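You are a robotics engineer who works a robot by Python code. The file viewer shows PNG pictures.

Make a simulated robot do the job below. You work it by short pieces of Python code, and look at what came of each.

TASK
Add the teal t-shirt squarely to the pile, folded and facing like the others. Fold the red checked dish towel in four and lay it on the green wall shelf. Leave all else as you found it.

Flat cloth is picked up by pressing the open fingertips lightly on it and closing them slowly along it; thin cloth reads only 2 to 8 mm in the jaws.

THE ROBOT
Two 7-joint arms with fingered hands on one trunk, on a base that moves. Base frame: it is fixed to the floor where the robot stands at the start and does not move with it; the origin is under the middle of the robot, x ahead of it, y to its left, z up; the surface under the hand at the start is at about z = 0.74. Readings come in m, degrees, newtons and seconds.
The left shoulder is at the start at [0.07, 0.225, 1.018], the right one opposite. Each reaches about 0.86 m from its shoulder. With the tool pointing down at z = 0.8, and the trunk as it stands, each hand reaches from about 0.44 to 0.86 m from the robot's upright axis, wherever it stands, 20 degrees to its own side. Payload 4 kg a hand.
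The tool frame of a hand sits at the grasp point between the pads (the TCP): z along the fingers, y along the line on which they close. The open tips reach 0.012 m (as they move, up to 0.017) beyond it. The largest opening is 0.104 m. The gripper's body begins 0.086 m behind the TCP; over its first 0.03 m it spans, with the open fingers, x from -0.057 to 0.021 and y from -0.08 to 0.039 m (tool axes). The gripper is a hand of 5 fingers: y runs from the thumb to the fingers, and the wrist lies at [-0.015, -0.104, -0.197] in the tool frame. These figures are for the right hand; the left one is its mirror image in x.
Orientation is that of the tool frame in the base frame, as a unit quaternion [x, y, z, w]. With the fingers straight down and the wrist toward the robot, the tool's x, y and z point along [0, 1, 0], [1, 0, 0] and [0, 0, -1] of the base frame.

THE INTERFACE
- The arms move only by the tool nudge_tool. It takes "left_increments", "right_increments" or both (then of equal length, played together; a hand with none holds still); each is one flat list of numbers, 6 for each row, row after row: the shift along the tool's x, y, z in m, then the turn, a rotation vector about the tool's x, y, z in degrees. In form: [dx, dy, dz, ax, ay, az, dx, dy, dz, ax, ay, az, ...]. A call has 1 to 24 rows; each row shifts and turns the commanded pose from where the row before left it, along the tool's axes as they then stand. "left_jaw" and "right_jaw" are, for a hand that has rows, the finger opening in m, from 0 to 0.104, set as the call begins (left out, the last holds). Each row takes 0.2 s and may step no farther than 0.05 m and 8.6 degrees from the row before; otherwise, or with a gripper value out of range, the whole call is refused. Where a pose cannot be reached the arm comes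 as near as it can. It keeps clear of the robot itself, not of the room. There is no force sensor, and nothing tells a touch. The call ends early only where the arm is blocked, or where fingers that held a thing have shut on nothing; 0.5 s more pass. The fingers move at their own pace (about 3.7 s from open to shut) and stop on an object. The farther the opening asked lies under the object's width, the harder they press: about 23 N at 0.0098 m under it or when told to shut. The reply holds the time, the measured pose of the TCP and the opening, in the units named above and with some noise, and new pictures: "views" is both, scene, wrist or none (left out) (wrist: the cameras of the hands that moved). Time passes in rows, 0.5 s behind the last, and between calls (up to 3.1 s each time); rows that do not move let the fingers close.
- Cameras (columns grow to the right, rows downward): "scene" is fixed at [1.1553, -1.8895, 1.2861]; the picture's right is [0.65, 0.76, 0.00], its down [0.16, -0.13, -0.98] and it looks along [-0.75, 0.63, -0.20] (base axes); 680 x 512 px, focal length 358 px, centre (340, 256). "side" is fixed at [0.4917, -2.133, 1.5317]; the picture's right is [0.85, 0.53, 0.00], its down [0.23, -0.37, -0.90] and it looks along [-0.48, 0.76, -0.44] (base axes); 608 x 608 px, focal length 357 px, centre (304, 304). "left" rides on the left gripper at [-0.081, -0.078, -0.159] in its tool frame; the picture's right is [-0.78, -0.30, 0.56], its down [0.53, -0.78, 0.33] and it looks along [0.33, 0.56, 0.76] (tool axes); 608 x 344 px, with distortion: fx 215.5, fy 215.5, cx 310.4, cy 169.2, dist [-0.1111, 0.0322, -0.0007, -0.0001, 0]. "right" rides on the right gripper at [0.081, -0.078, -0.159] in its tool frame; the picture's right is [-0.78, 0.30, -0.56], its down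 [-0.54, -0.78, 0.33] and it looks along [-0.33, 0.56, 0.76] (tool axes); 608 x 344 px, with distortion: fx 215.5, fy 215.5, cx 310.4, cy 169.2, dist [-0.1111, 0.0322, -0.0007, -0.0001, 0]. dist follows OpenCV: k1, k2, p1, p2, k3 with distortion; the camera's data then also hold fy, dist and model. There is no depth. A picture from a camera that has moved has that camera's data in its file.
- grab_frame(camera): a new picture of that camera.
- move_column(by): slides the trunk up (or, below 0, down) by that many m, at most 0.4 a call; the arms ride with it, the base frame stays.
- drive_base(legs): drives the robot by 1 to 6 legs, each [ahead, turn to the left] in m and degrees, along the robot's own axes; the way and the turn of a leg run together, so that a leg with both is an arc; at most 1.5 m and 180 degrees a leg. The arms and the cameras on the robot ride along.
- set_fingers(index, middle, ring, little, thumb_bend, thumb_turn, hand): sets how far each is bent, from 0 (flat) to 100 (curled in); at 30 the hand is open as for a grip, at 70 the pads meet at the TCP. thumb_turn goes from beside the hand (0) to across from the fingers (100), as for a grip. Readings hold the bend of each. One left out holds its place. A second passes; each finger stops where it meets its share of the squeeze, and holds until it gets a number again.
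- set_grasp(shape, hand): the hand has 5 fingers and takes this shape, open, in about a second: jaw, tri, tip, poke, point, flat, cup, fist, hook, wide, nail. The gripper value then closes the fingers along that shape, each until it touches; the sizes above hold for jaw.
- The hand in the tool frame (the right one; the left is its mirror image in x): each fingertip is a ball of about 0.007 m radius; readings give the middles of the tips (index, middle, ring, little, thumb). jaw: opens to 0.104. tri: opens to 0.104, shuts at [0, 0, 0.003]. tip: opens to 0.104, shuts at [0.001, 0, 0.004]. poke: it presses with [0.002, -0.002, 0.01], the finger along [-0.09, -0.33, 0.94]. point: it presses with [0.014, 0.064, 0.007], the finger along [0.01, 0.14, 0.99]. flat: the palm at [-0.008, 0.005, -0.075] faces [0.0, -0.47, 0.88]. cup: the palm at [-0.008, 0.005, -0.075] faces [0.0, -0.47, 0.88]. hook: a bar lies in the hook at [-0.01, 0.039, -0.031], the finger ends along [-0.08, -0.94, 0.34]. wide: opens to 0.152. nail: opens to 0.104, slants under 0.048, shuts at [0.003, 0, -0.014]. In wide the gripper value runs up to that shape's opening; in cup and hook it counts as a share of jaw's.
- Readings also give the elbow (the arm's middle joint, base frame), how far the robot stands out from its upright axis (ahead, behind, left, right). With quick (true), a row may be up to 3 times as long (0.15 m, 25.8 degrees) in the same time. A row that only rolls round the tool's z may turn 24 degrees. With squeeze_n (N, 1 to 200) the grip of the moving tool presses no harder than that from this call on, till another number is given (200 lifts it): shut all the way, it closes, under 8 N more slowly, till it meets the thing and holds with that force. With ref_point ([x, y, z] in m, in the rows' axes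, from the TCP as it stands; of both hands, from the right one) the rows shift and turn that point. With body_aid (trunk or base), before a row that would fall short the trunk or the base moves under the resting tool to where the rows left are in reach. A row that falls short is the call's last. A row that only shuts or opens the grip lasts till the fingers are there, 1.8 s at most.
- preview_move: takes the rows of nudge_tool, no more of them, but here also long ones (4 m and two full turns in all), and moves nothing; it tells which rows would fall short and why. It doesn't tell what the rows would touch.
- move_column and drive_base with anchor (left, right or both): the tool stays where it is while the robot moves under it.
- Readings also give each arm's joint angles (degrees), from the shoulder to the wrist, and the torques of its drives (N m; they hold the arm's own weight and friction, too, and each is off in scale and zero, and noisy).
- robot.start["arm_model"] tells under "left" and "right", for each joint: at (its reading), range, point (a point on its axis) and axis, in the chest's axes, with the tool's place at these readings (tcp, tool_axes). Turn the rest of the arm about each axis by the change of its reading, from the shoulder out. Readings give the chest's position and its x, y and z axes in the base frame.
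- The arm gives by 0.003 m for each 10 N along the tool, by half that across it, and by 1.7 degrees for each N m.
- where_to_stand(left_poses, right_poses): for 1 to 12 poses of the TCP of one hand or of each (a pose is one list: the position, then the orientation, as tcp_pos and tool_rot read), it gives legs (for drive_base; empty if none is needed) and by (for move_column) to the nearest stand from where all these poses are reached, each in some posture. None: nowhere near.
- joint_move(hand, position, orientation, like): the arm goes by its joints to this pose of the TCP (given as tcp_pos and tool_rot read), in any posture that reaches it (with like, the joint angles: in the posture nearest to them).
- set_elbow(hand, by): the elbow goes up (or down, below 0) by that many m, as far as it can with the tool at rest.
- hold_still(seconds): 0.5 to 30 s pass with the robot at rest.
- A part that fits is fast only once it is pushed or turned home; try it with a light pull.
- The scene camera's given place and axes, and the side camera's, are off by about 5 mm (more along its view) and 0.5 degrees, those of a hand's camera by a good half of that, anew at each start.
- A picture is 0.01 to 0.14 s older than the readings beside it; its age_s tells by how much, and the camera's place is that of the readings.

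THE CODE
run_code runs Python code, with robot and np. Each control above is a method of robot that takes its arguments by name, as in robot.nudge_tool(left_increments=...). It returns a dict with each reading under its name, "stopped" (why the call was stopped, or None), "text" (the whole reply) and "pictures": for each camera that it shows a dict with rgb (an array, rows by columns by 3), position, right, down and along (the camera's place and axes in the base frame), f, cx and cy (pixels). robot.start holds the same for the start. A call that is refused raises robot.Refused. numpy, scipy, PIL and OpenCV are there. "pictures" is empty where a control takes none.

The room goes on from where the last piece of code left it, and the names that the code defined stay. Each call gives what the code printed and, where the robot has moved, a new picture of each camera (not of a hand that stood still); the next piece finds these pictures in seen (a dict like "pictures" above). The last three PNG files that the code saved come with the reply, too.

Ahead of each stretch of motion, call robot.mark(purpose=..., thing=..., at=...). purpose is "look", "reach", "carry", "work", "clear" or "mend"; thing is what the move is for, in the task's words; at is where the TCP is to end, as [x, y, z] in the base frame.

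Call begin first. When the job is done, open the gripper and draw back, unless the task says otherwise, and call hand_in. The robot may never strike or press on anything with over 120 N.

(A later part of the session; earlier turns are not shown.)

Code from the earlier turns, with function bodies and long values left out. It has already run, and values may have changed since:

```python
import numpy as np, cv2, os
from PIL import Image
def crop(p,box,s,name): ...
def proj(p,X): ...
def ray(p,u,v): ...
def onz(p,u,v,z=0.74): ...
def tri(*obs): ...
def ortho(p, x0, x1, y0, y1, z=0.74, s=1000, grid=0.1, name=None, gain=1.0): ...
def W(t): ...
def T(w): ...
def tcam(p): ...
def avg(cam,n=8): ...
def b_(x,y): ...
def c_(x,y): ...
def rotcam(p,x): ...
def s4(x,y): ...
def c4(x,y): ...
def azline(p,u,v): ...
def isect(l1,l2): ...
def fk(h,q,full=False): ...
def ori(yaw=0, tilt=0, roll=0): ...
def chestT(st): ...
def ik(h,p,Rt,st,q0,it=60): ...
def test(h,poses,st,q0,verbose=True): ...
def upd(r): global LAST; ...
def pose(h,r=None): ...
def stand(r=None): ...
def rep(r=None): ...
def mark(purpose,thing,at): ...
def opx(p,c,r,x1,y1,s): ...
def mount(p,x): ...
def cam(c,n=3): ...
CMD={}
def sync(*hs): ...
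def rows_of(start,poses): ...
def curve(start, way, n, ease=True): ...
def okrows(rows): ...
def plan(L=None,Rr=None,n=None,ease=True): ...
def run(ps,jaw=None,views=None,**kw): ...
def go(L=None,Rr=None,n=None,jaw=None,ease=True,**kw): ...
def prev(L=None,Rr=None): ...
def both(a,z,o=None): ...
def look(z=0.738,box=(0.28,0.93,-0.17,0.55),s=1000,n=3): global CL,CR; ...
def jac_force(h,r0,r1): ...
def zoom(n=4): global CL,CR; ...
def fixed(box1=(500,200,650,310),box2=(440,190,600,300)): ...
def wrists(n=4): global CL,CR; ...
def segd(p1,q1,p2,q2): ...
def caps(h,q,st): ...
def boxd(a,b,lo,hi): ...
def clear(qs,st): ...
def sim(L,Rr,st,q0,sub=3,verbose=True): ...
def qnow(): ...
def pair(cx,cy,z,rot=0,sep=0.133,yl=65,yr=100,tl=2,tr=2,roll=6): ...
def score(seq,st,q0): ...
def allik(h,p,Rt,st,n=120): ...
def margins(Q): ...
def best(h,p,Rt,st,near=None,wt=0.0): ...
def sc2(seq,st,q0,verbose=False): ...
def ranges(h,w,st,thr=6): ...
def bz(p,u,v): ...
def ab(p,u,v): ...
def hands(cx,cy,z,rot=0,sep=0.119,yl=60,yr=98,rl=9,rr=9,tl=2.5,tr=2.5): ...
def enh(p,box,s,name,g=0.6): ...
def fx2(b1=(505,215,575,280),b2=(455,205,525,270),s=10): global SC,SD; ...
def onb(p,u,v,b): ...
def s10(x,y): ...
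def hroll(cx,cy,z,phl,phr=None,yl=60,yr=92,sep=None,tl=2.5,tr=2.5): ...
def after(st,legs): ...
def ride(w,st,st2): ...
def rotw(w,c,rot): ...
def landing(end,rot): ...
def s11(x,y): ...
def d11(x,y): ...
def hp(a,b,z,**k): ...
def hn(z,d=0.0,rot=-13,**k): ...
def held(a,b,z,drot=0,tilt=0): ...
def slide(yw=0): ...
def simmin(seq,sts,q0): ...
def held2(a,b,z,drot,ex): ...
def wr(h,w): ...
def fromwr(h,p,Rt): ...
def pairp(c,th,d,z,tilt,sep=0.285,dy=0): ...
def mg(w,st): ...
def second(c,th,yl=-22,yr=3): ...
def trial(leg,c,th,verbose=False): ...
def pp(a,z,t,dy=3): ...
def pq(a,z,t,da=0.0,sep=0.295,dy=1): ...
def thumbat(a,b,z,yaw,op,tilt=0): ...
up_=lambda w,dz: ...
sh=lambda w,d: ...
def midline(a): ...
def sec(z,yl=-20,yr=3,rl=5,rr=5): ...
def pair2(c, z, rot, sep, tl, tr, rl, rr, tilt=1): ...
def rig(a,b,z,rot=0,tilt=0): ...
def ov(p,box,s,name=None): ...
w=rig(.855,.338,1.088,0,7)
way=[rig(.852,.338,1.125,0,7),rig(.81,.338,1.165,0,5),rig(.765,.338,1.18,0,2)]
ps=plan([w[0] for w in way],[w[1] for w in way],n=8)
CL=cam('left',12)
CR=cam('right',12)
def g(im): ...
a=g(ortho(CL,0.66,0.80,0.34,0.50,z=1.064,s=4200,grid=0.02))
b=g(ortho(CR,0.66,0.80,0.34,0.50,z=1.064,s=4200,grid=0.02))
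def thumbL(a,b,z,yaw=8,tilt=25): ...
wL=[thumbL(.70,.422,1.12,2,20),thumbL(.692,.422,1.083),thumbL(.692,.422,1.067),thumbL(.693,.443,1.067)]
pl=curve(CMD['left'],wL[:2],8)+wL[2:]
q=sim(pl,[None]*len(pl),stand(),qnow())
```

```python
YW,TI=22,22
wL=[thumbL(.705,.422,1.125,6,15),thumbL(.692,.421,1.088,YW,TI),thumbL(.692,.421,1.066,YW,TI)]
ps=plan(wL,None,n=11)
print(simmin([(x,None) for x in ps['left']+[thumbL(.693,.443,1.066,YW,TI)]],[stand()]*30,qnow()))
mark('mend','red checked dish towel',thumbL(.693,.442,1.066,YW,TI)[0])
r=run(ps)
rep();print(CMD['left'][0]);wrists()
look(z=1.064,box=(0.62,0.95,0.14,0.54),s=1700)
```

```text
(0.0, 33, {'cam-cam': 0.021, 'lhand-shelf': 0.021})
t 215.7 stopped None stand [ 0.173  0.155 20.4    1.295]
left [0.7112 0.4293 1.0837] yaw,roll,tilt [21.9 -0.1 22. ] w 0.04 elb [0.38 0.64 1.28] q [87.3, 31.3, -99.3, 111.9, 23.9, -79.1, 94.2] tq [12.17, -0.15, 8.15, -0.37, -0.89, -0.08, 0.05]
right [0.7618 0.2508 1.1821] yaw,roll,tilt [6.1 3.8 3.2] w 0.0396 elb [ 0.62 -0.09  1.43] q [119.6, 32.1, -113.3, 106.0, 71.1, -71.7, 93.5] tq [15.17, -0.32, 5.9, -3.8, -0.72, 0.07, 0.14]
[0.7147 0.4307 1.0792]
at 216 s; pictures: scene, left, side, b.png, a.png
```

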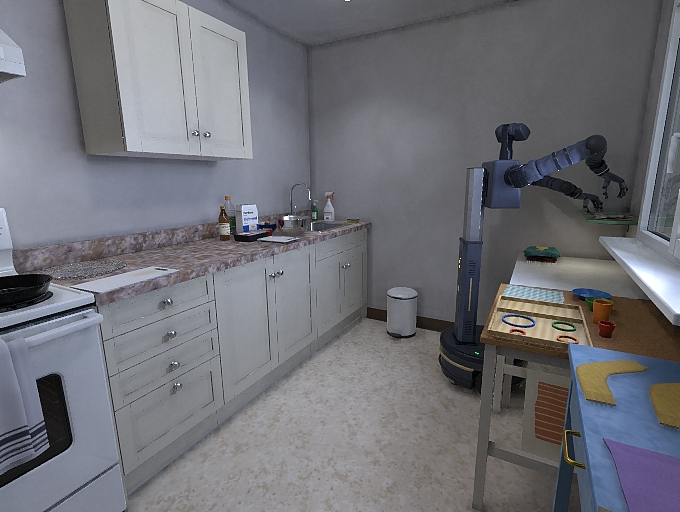

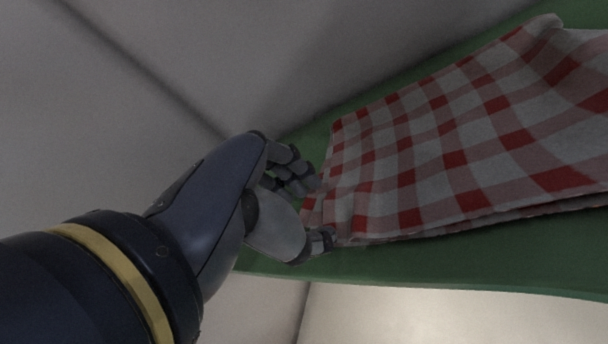

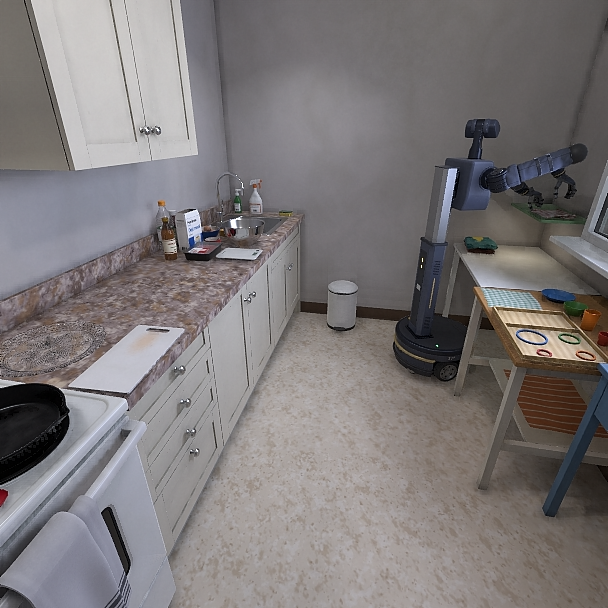

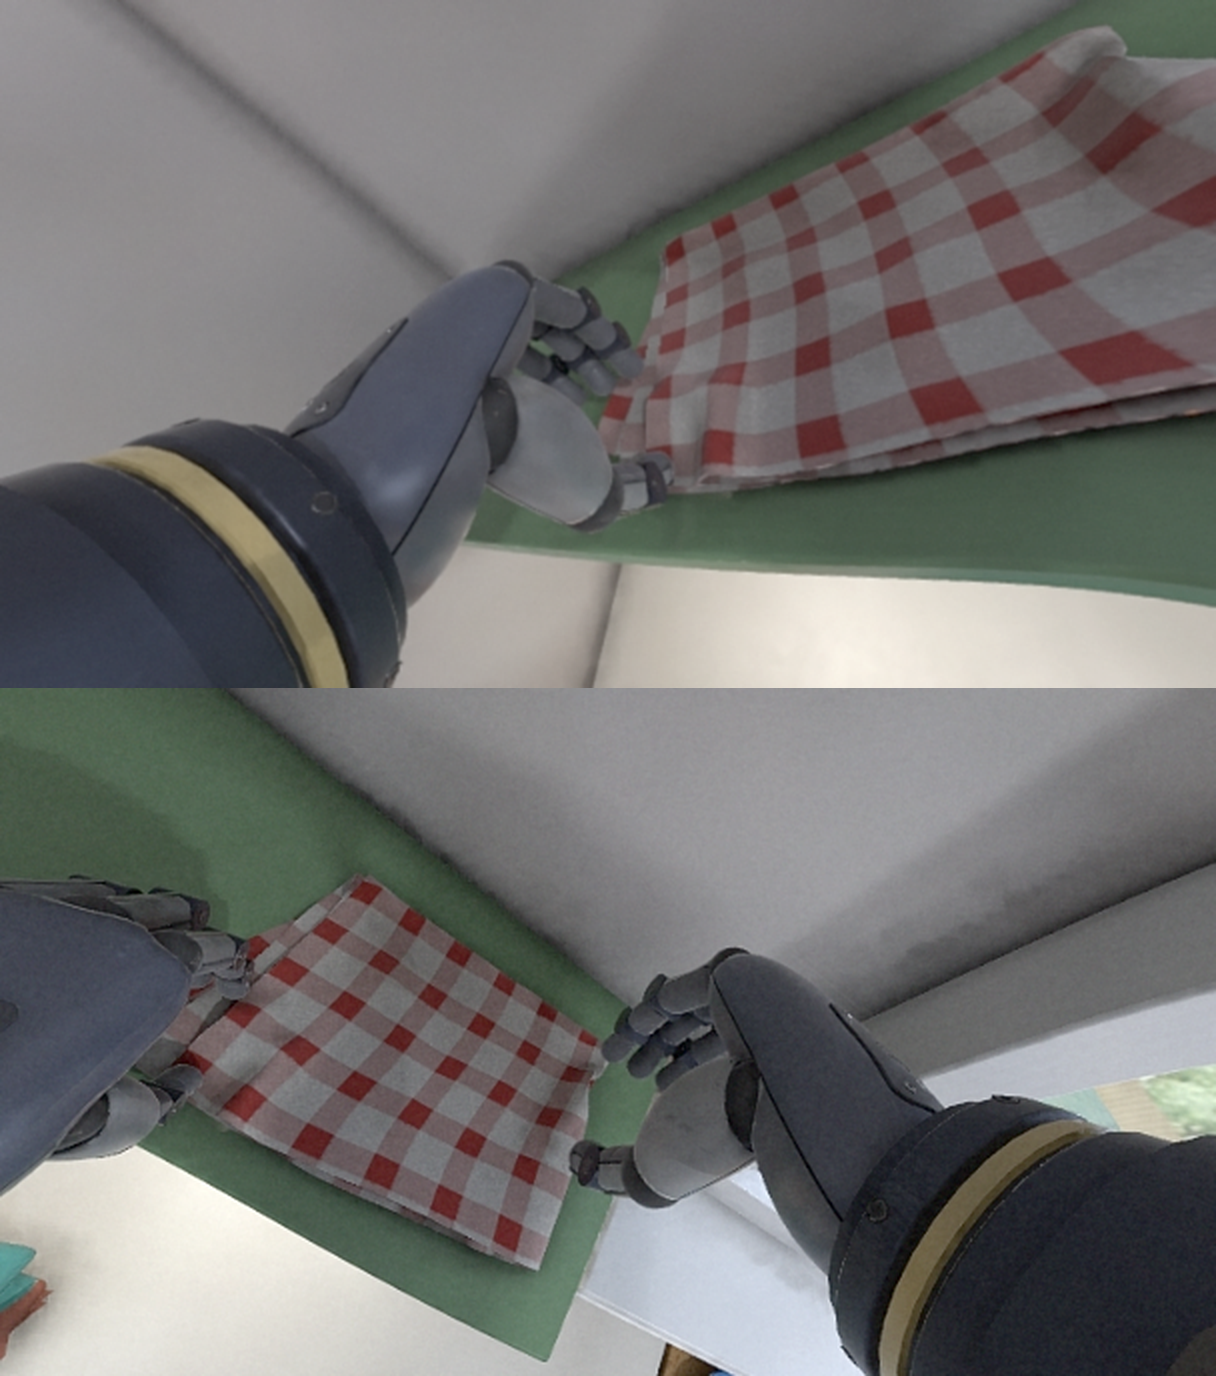

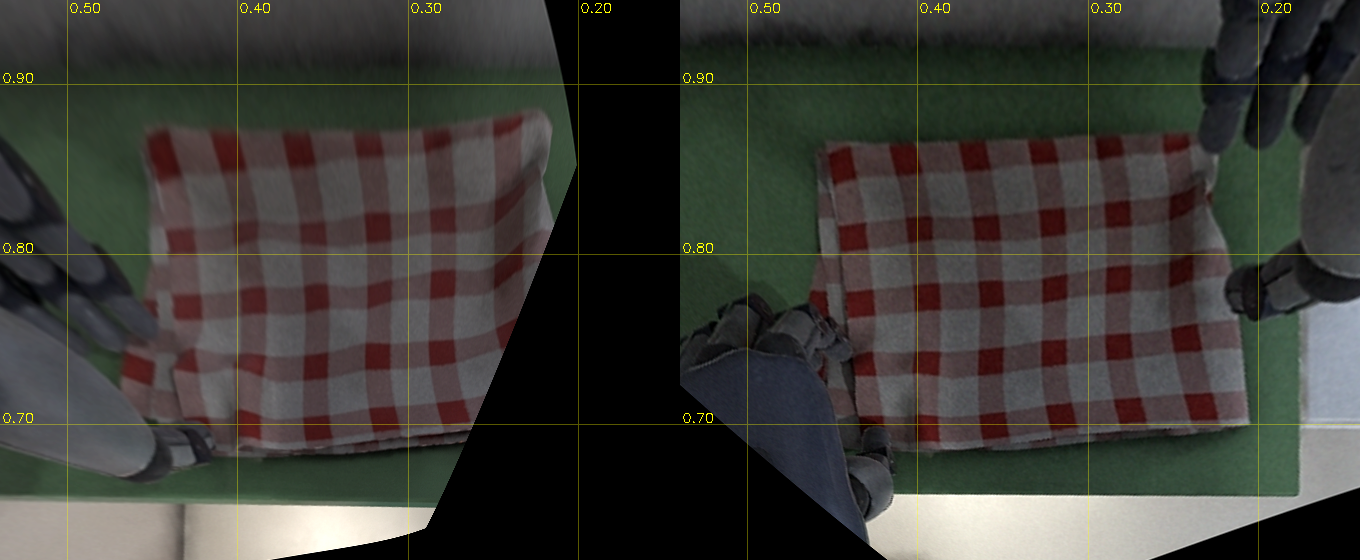

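```python
r=go([thumbL(.695,.444,1.067,YW,TI)],None,n=5)
rep()
mark('clear','red checked dish towel',[.74,.42,1.16])
wL=[thumbL(.696,.444,1.095,YW,TI),(np.array([.735,.44,1.17]),ori(8,8,0))]
ps=plan(wL,None,n=6)
print(simmin([(x,None) for x in ps['left']],[stand()]*30,qnow()))
r=run(ps)
rep();wrists()
look(z=1.066,box=(0.62,0.95,0.14,0.54),s=1700)
```

```text
t 217.1 stopped None stand [ 0.173  0.155 20.4    1.295]
left [0.7147 0.4508 1.0854] yaw,roll,tilt [21.9 -0.1 21.9] w 0.04 elb [0.37 0.65 1.28] q [87.4, 34.3, -98.9, 111.4, 24.2, -76.0, 92.2] tq [11.64, 0.77, 6.84, -0.58, -0.58, -0.29, -0.13]
right [0.7625 0.2506 1.1817] yaw,roll,tilt [6.1 3.8 3.1] w 0.0396 elb [ 0.62 -0.09  1.43] q [119.6, 32.1, -113.3, 106.0, 71.1, -71.7, 93.5] tq [15.87, -0.48, 6.19, -3.9, -0.65, -0.01, 0.11]
(0.0, 33, {'cam-cam': 0.003, 'lupper-wall': 0.038})
t 219.3 stopped None stand [ 0.173  0.155 20.4    1.294]
left [0.7334 0.4395 1.1712] yaw,roll,tilt [ 8.1 -0.   7.9] w 0.04 elb [0.37 0.64 1.34] q [99.5, 33.2, -92.2, 99.3, 60.1, -66.5, 61.1] tq [15.4, -0.43, 11.18, -0.89, -1.08, 0.56, 0.12]
right [0.7633 0.2512 1.1813] yaw,roll,tilt [6.1 3.7 3.1] w 0.0396 elb [ 0.62 -0.09  1.43] q [119.6, 32.1, -113.3, 106.0, 71.2, -71.8, 93.4] tq [15.78, -0.12, 6.1, -3.81, -0.64, 0.03, 0.09]
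at 219 s; pictures: scene, left, side, b.png, a.png
```

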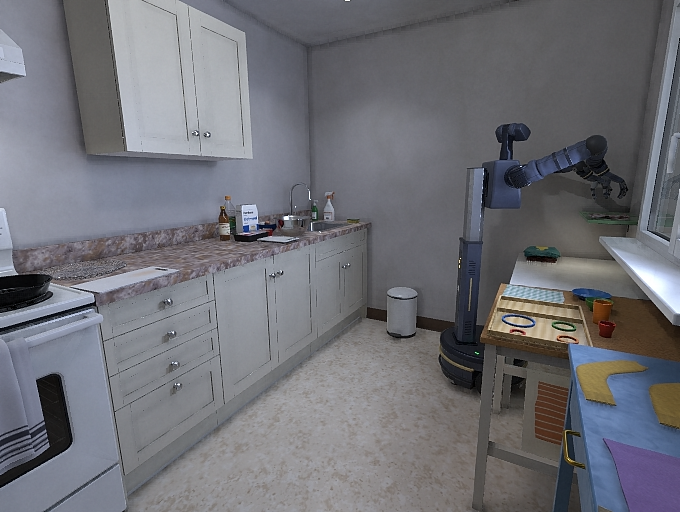

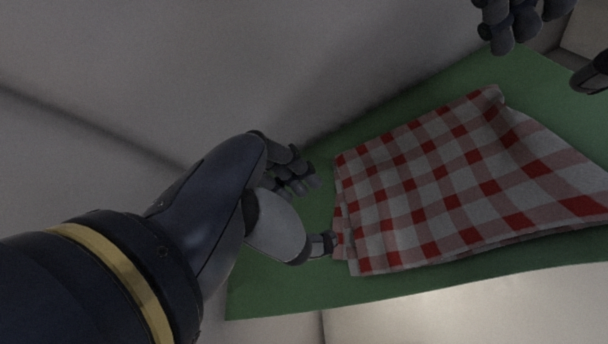

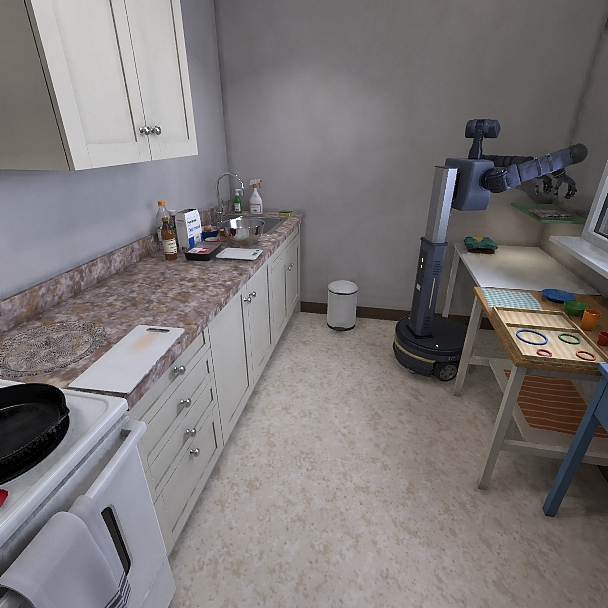

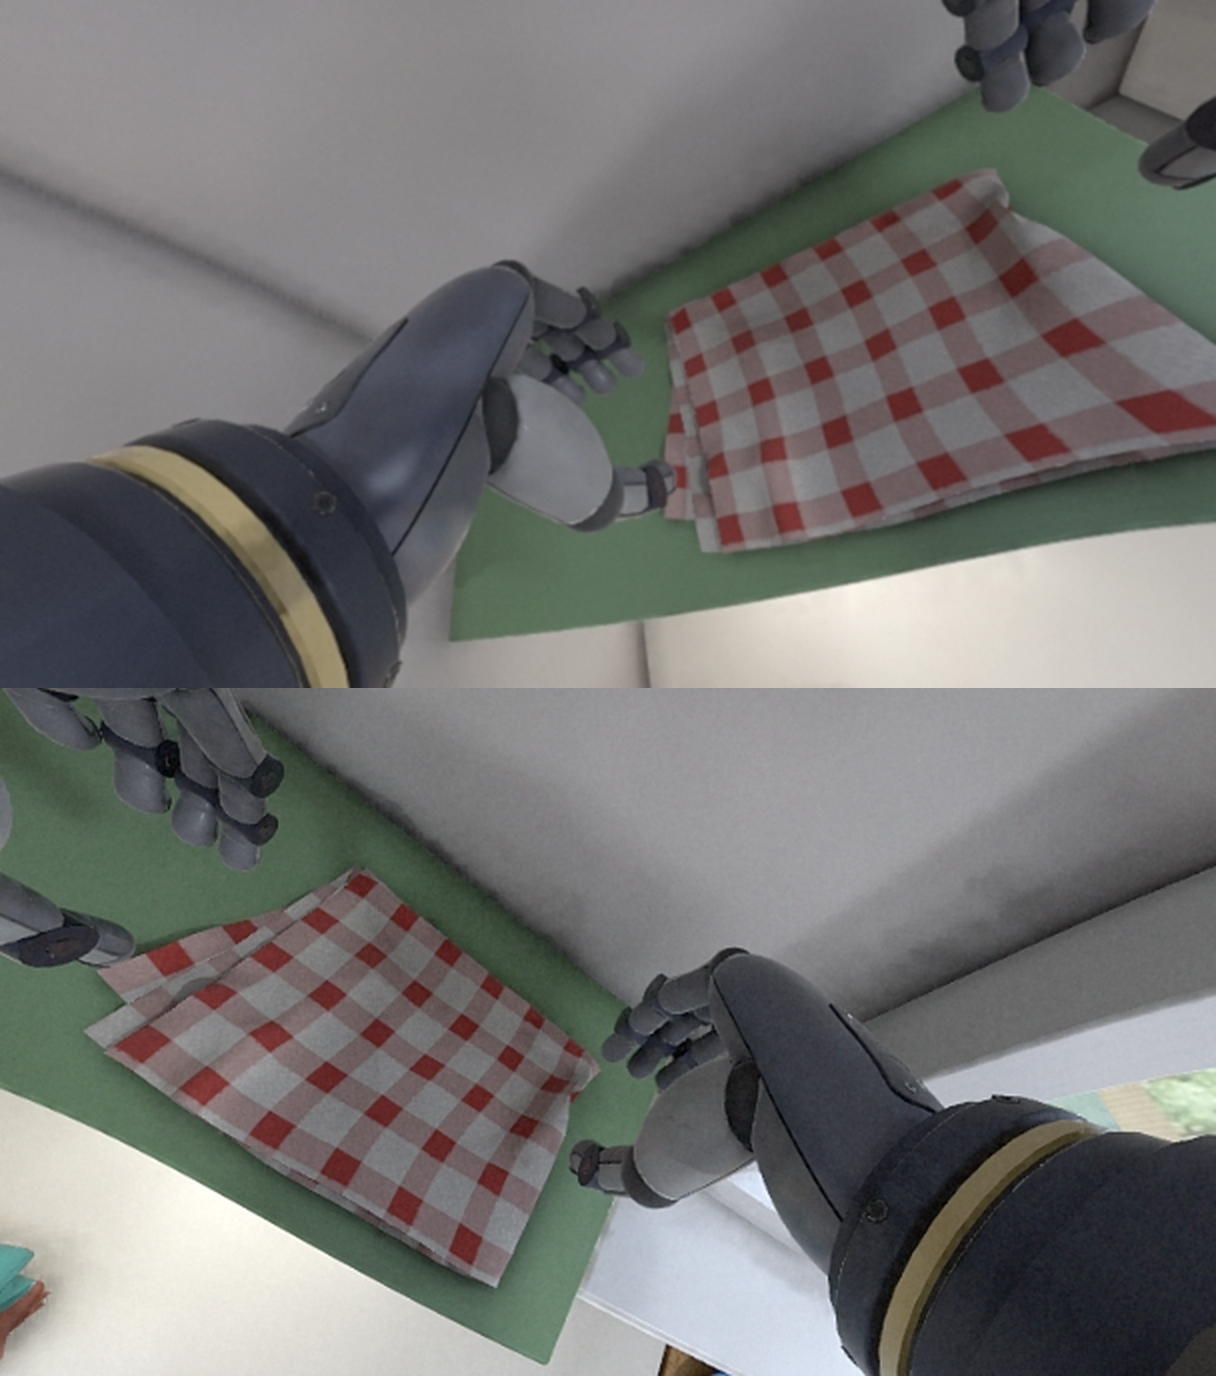

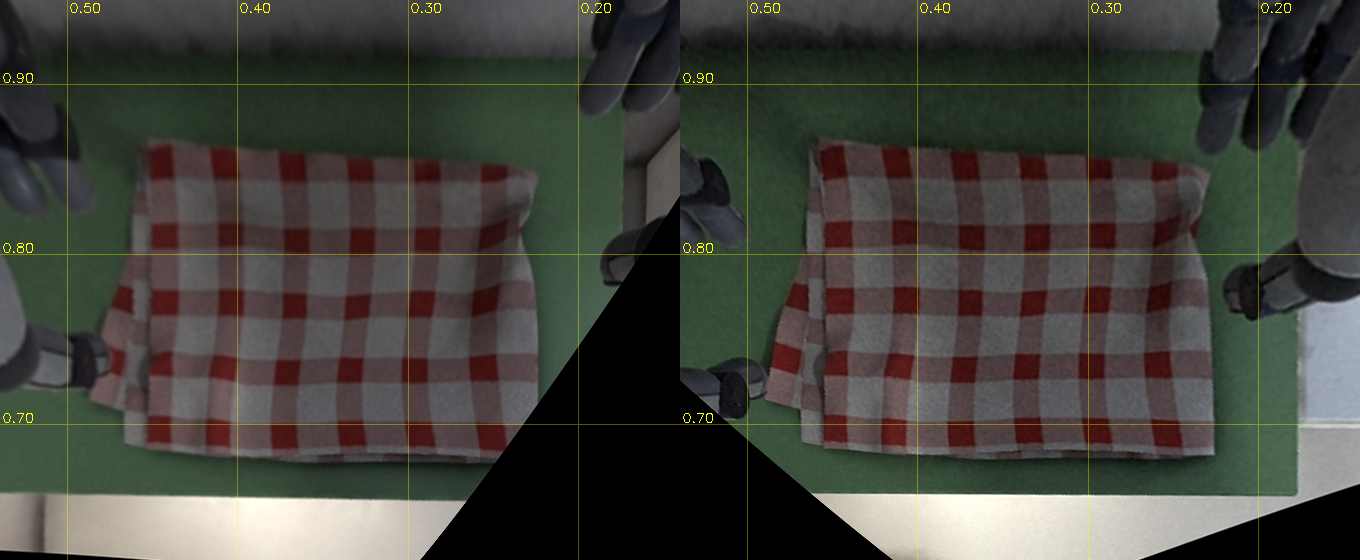

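```python
wL=[(np.array([.725,.44,1.20]),ori(-6,4,0))];wR=[(np.array([.75,.225,1.20]),ori(10,3,2))]
ps=plan(wL,wR,n=4)
print(simmin(list(zip(ps['left'],ps['right'])),[stand()]*30,qnow()))
mark('clear','red checked dish towel',[.46,.23,1.20])
r=run(ps,jaw=0.104)
r=upd(robot.drive_base(legs=[[-0.30,0]]));sync()
rep();wrists();fx2((510,200,650,280),(455,195,595,275),5)
```

```text
(0.0, 34, {'cam-cam': 0.009})
t 222.9 stopped None stand [-0.109  0.049 20.6    1.294]
left [0.4434 0.3329 1.2006] yaw,roll,tilt [-6.  -0.   4.1] w 0.098 elb [0.08 0.54 1.35] q [101.0, 35.2, -88.1, 95.3, 75.3, -63.7, 38.8] tq [15.57, -0.66, 11.41, -1.2, -0.62, 0.66, 0.06]
right [0.4678 0.1178 1.2003] yaw,roll,tilt [9.9 1.9 3.3] w 0.0969 elb [ 0.32 -0.23  1.44] q [123.0, 37.4, -112.4, 111.3, 72.9, -72.8, 87.9] tq [14.56, -1.44, 6.31, -4.1, -0.57, 0.06, 0.06]
at 225 s; pictures: scene, right, left, side, b.png, c.png
```

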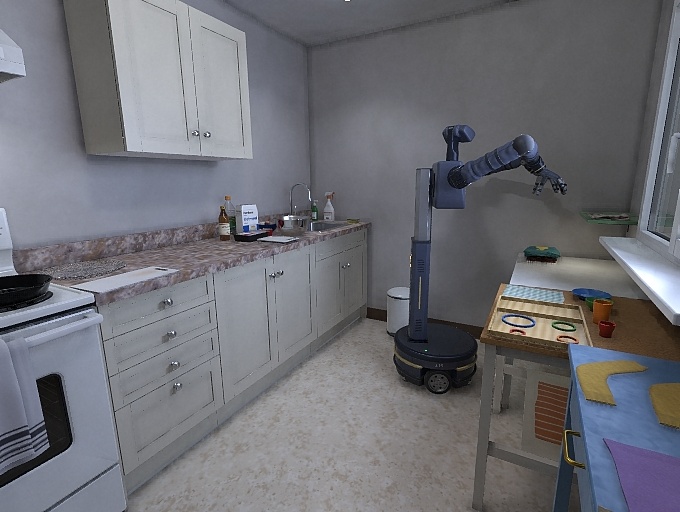

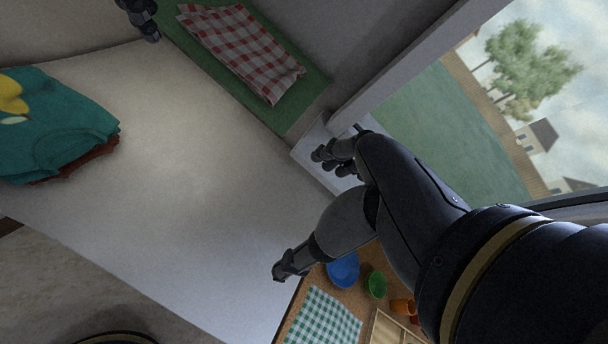

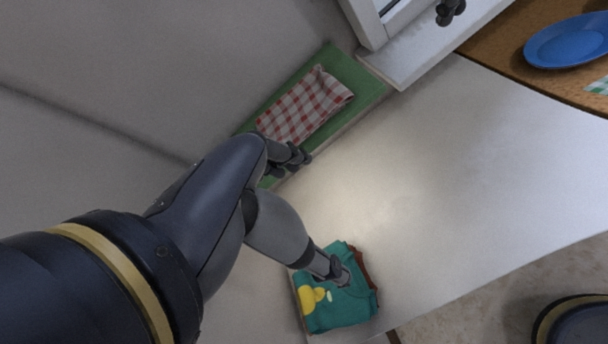

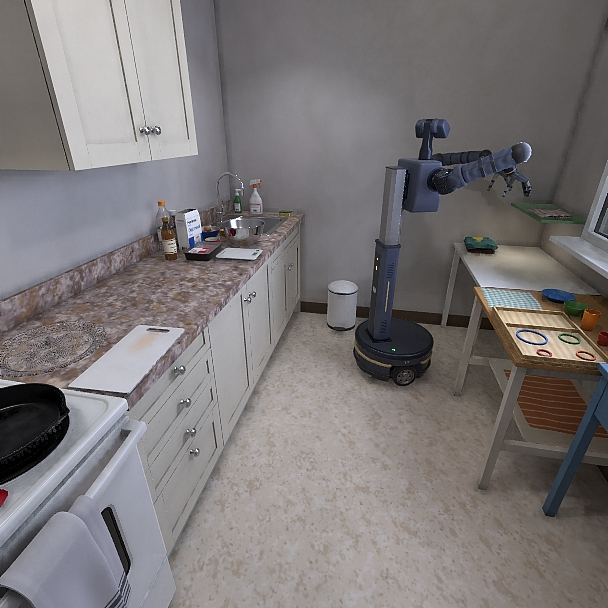

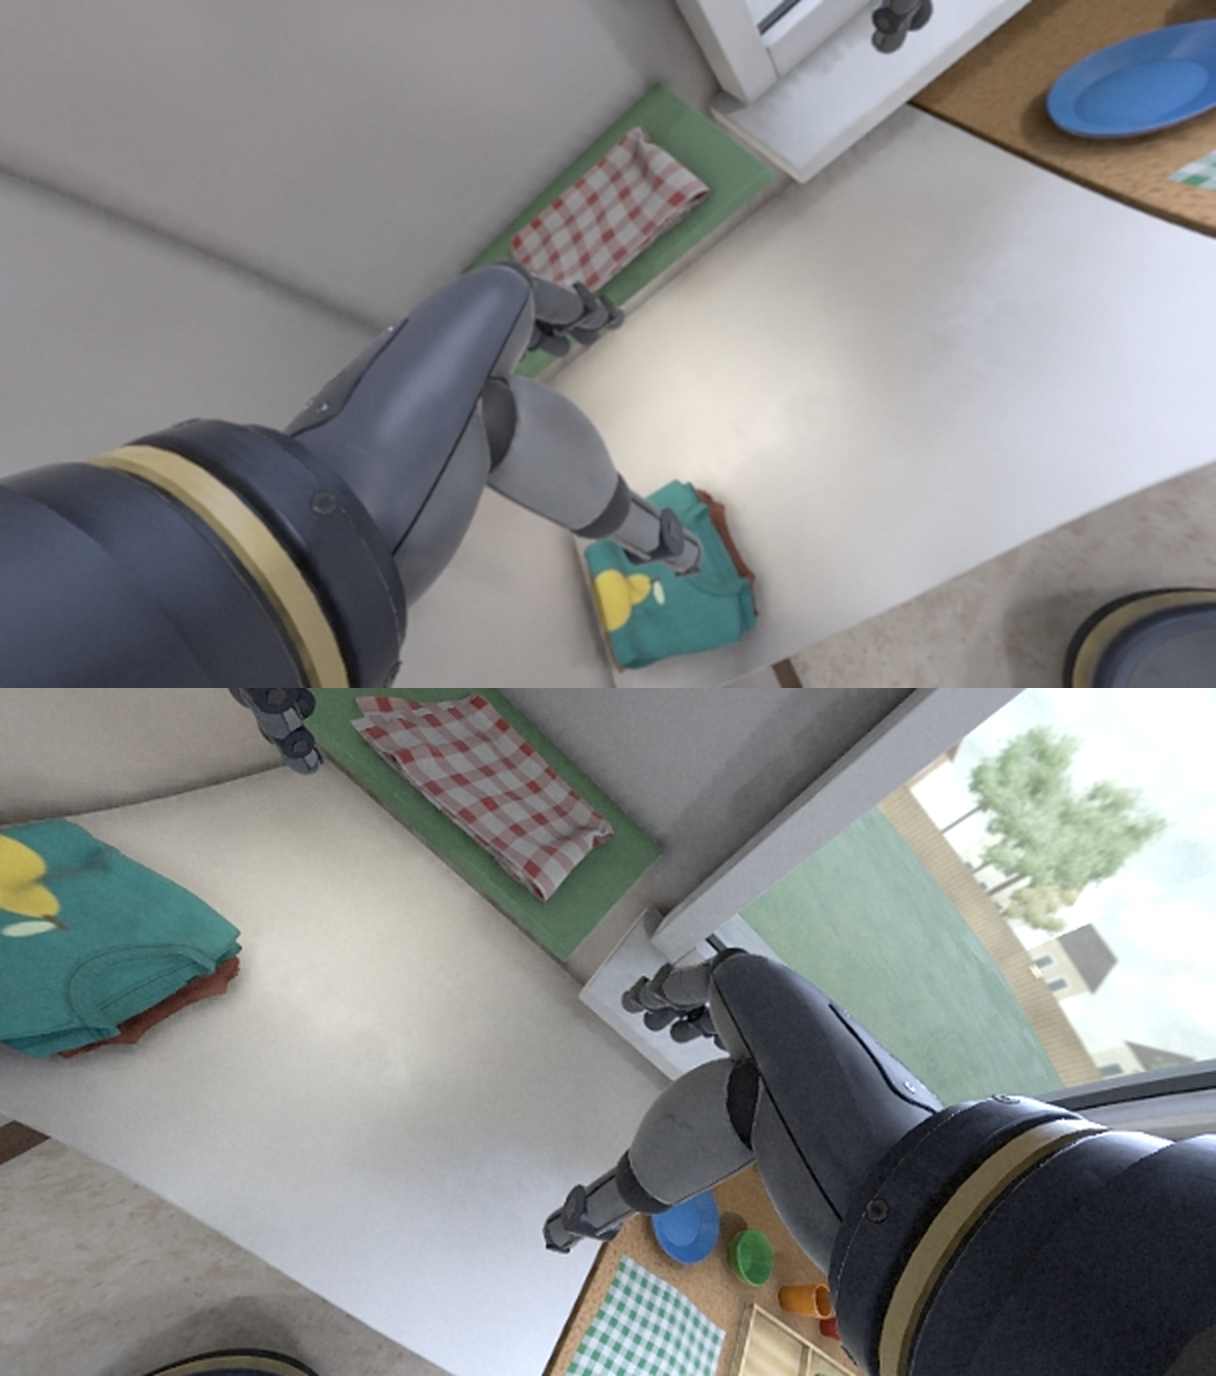

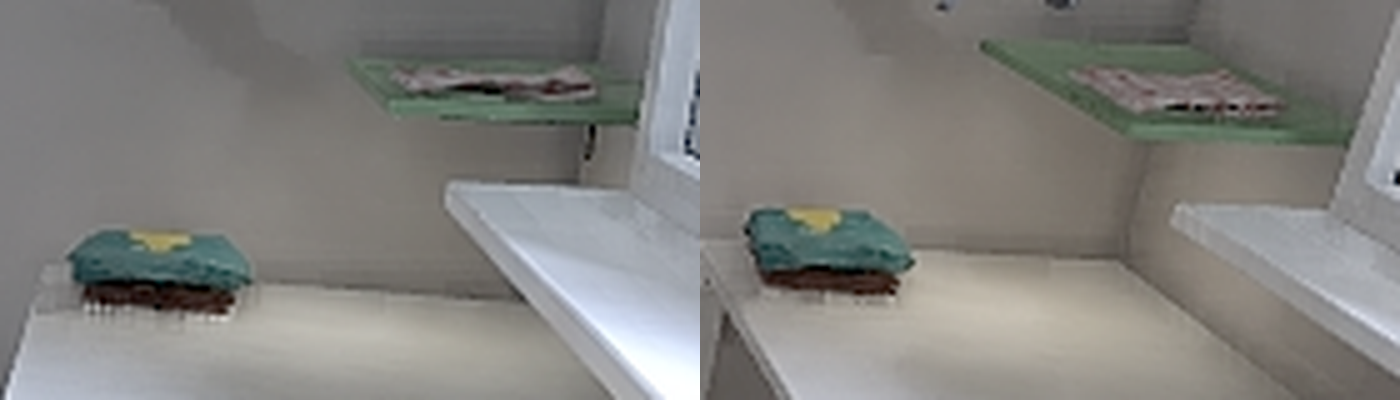

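```python
o=[]
for c,box in(('scene',(480,195,680,445)),('side',(408,190,608,440))):
    p0=robot.start['pictures'].get(c);p1=cam(c,4)
    for p in(p0,p1):
        if p is not None:o.append(np.array(Image.fromarray(p['rgb'].astype(np.uint8)).crop(box).resize((600,750),Image.LANCZOS)))
Image.fromarray(np.vstack([np.hstack(o[:2]),np.hstack(o[2:])]) if len(o)==4 else np.hstack(o)).save('a.png')
```

```text
at 228 s; pictures: a.png
```

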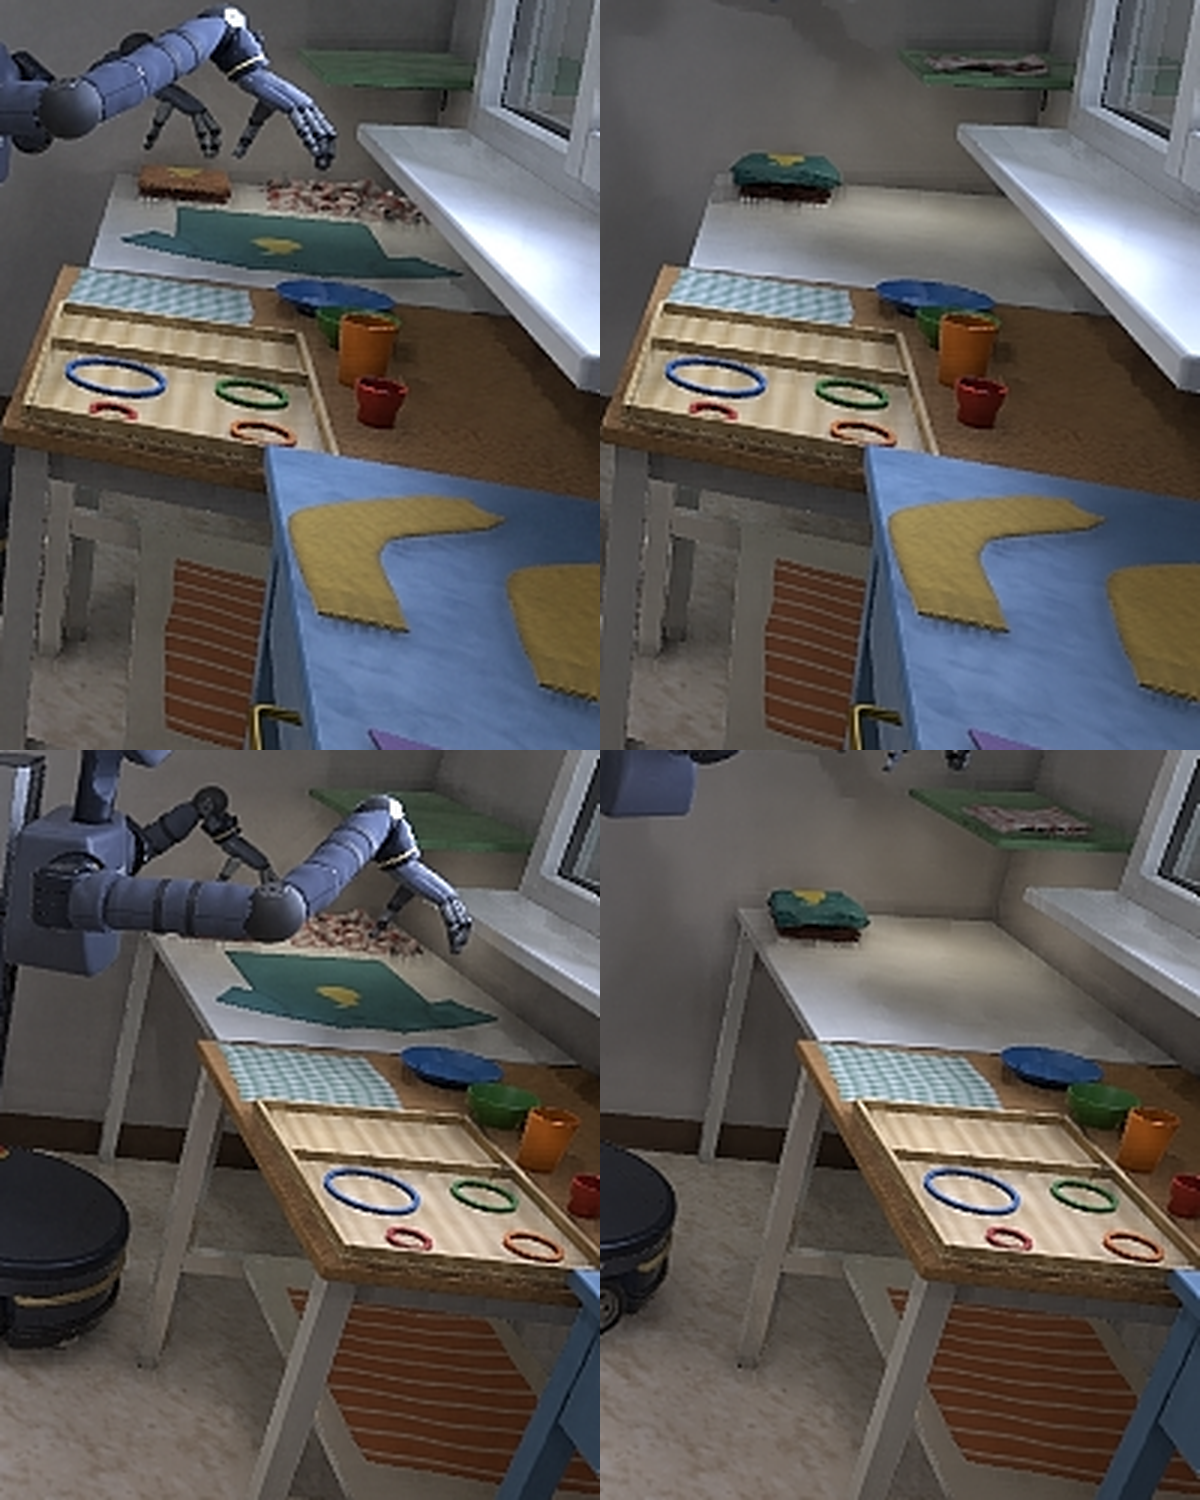

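Request:
hand_in()

```text
Handed in.
```

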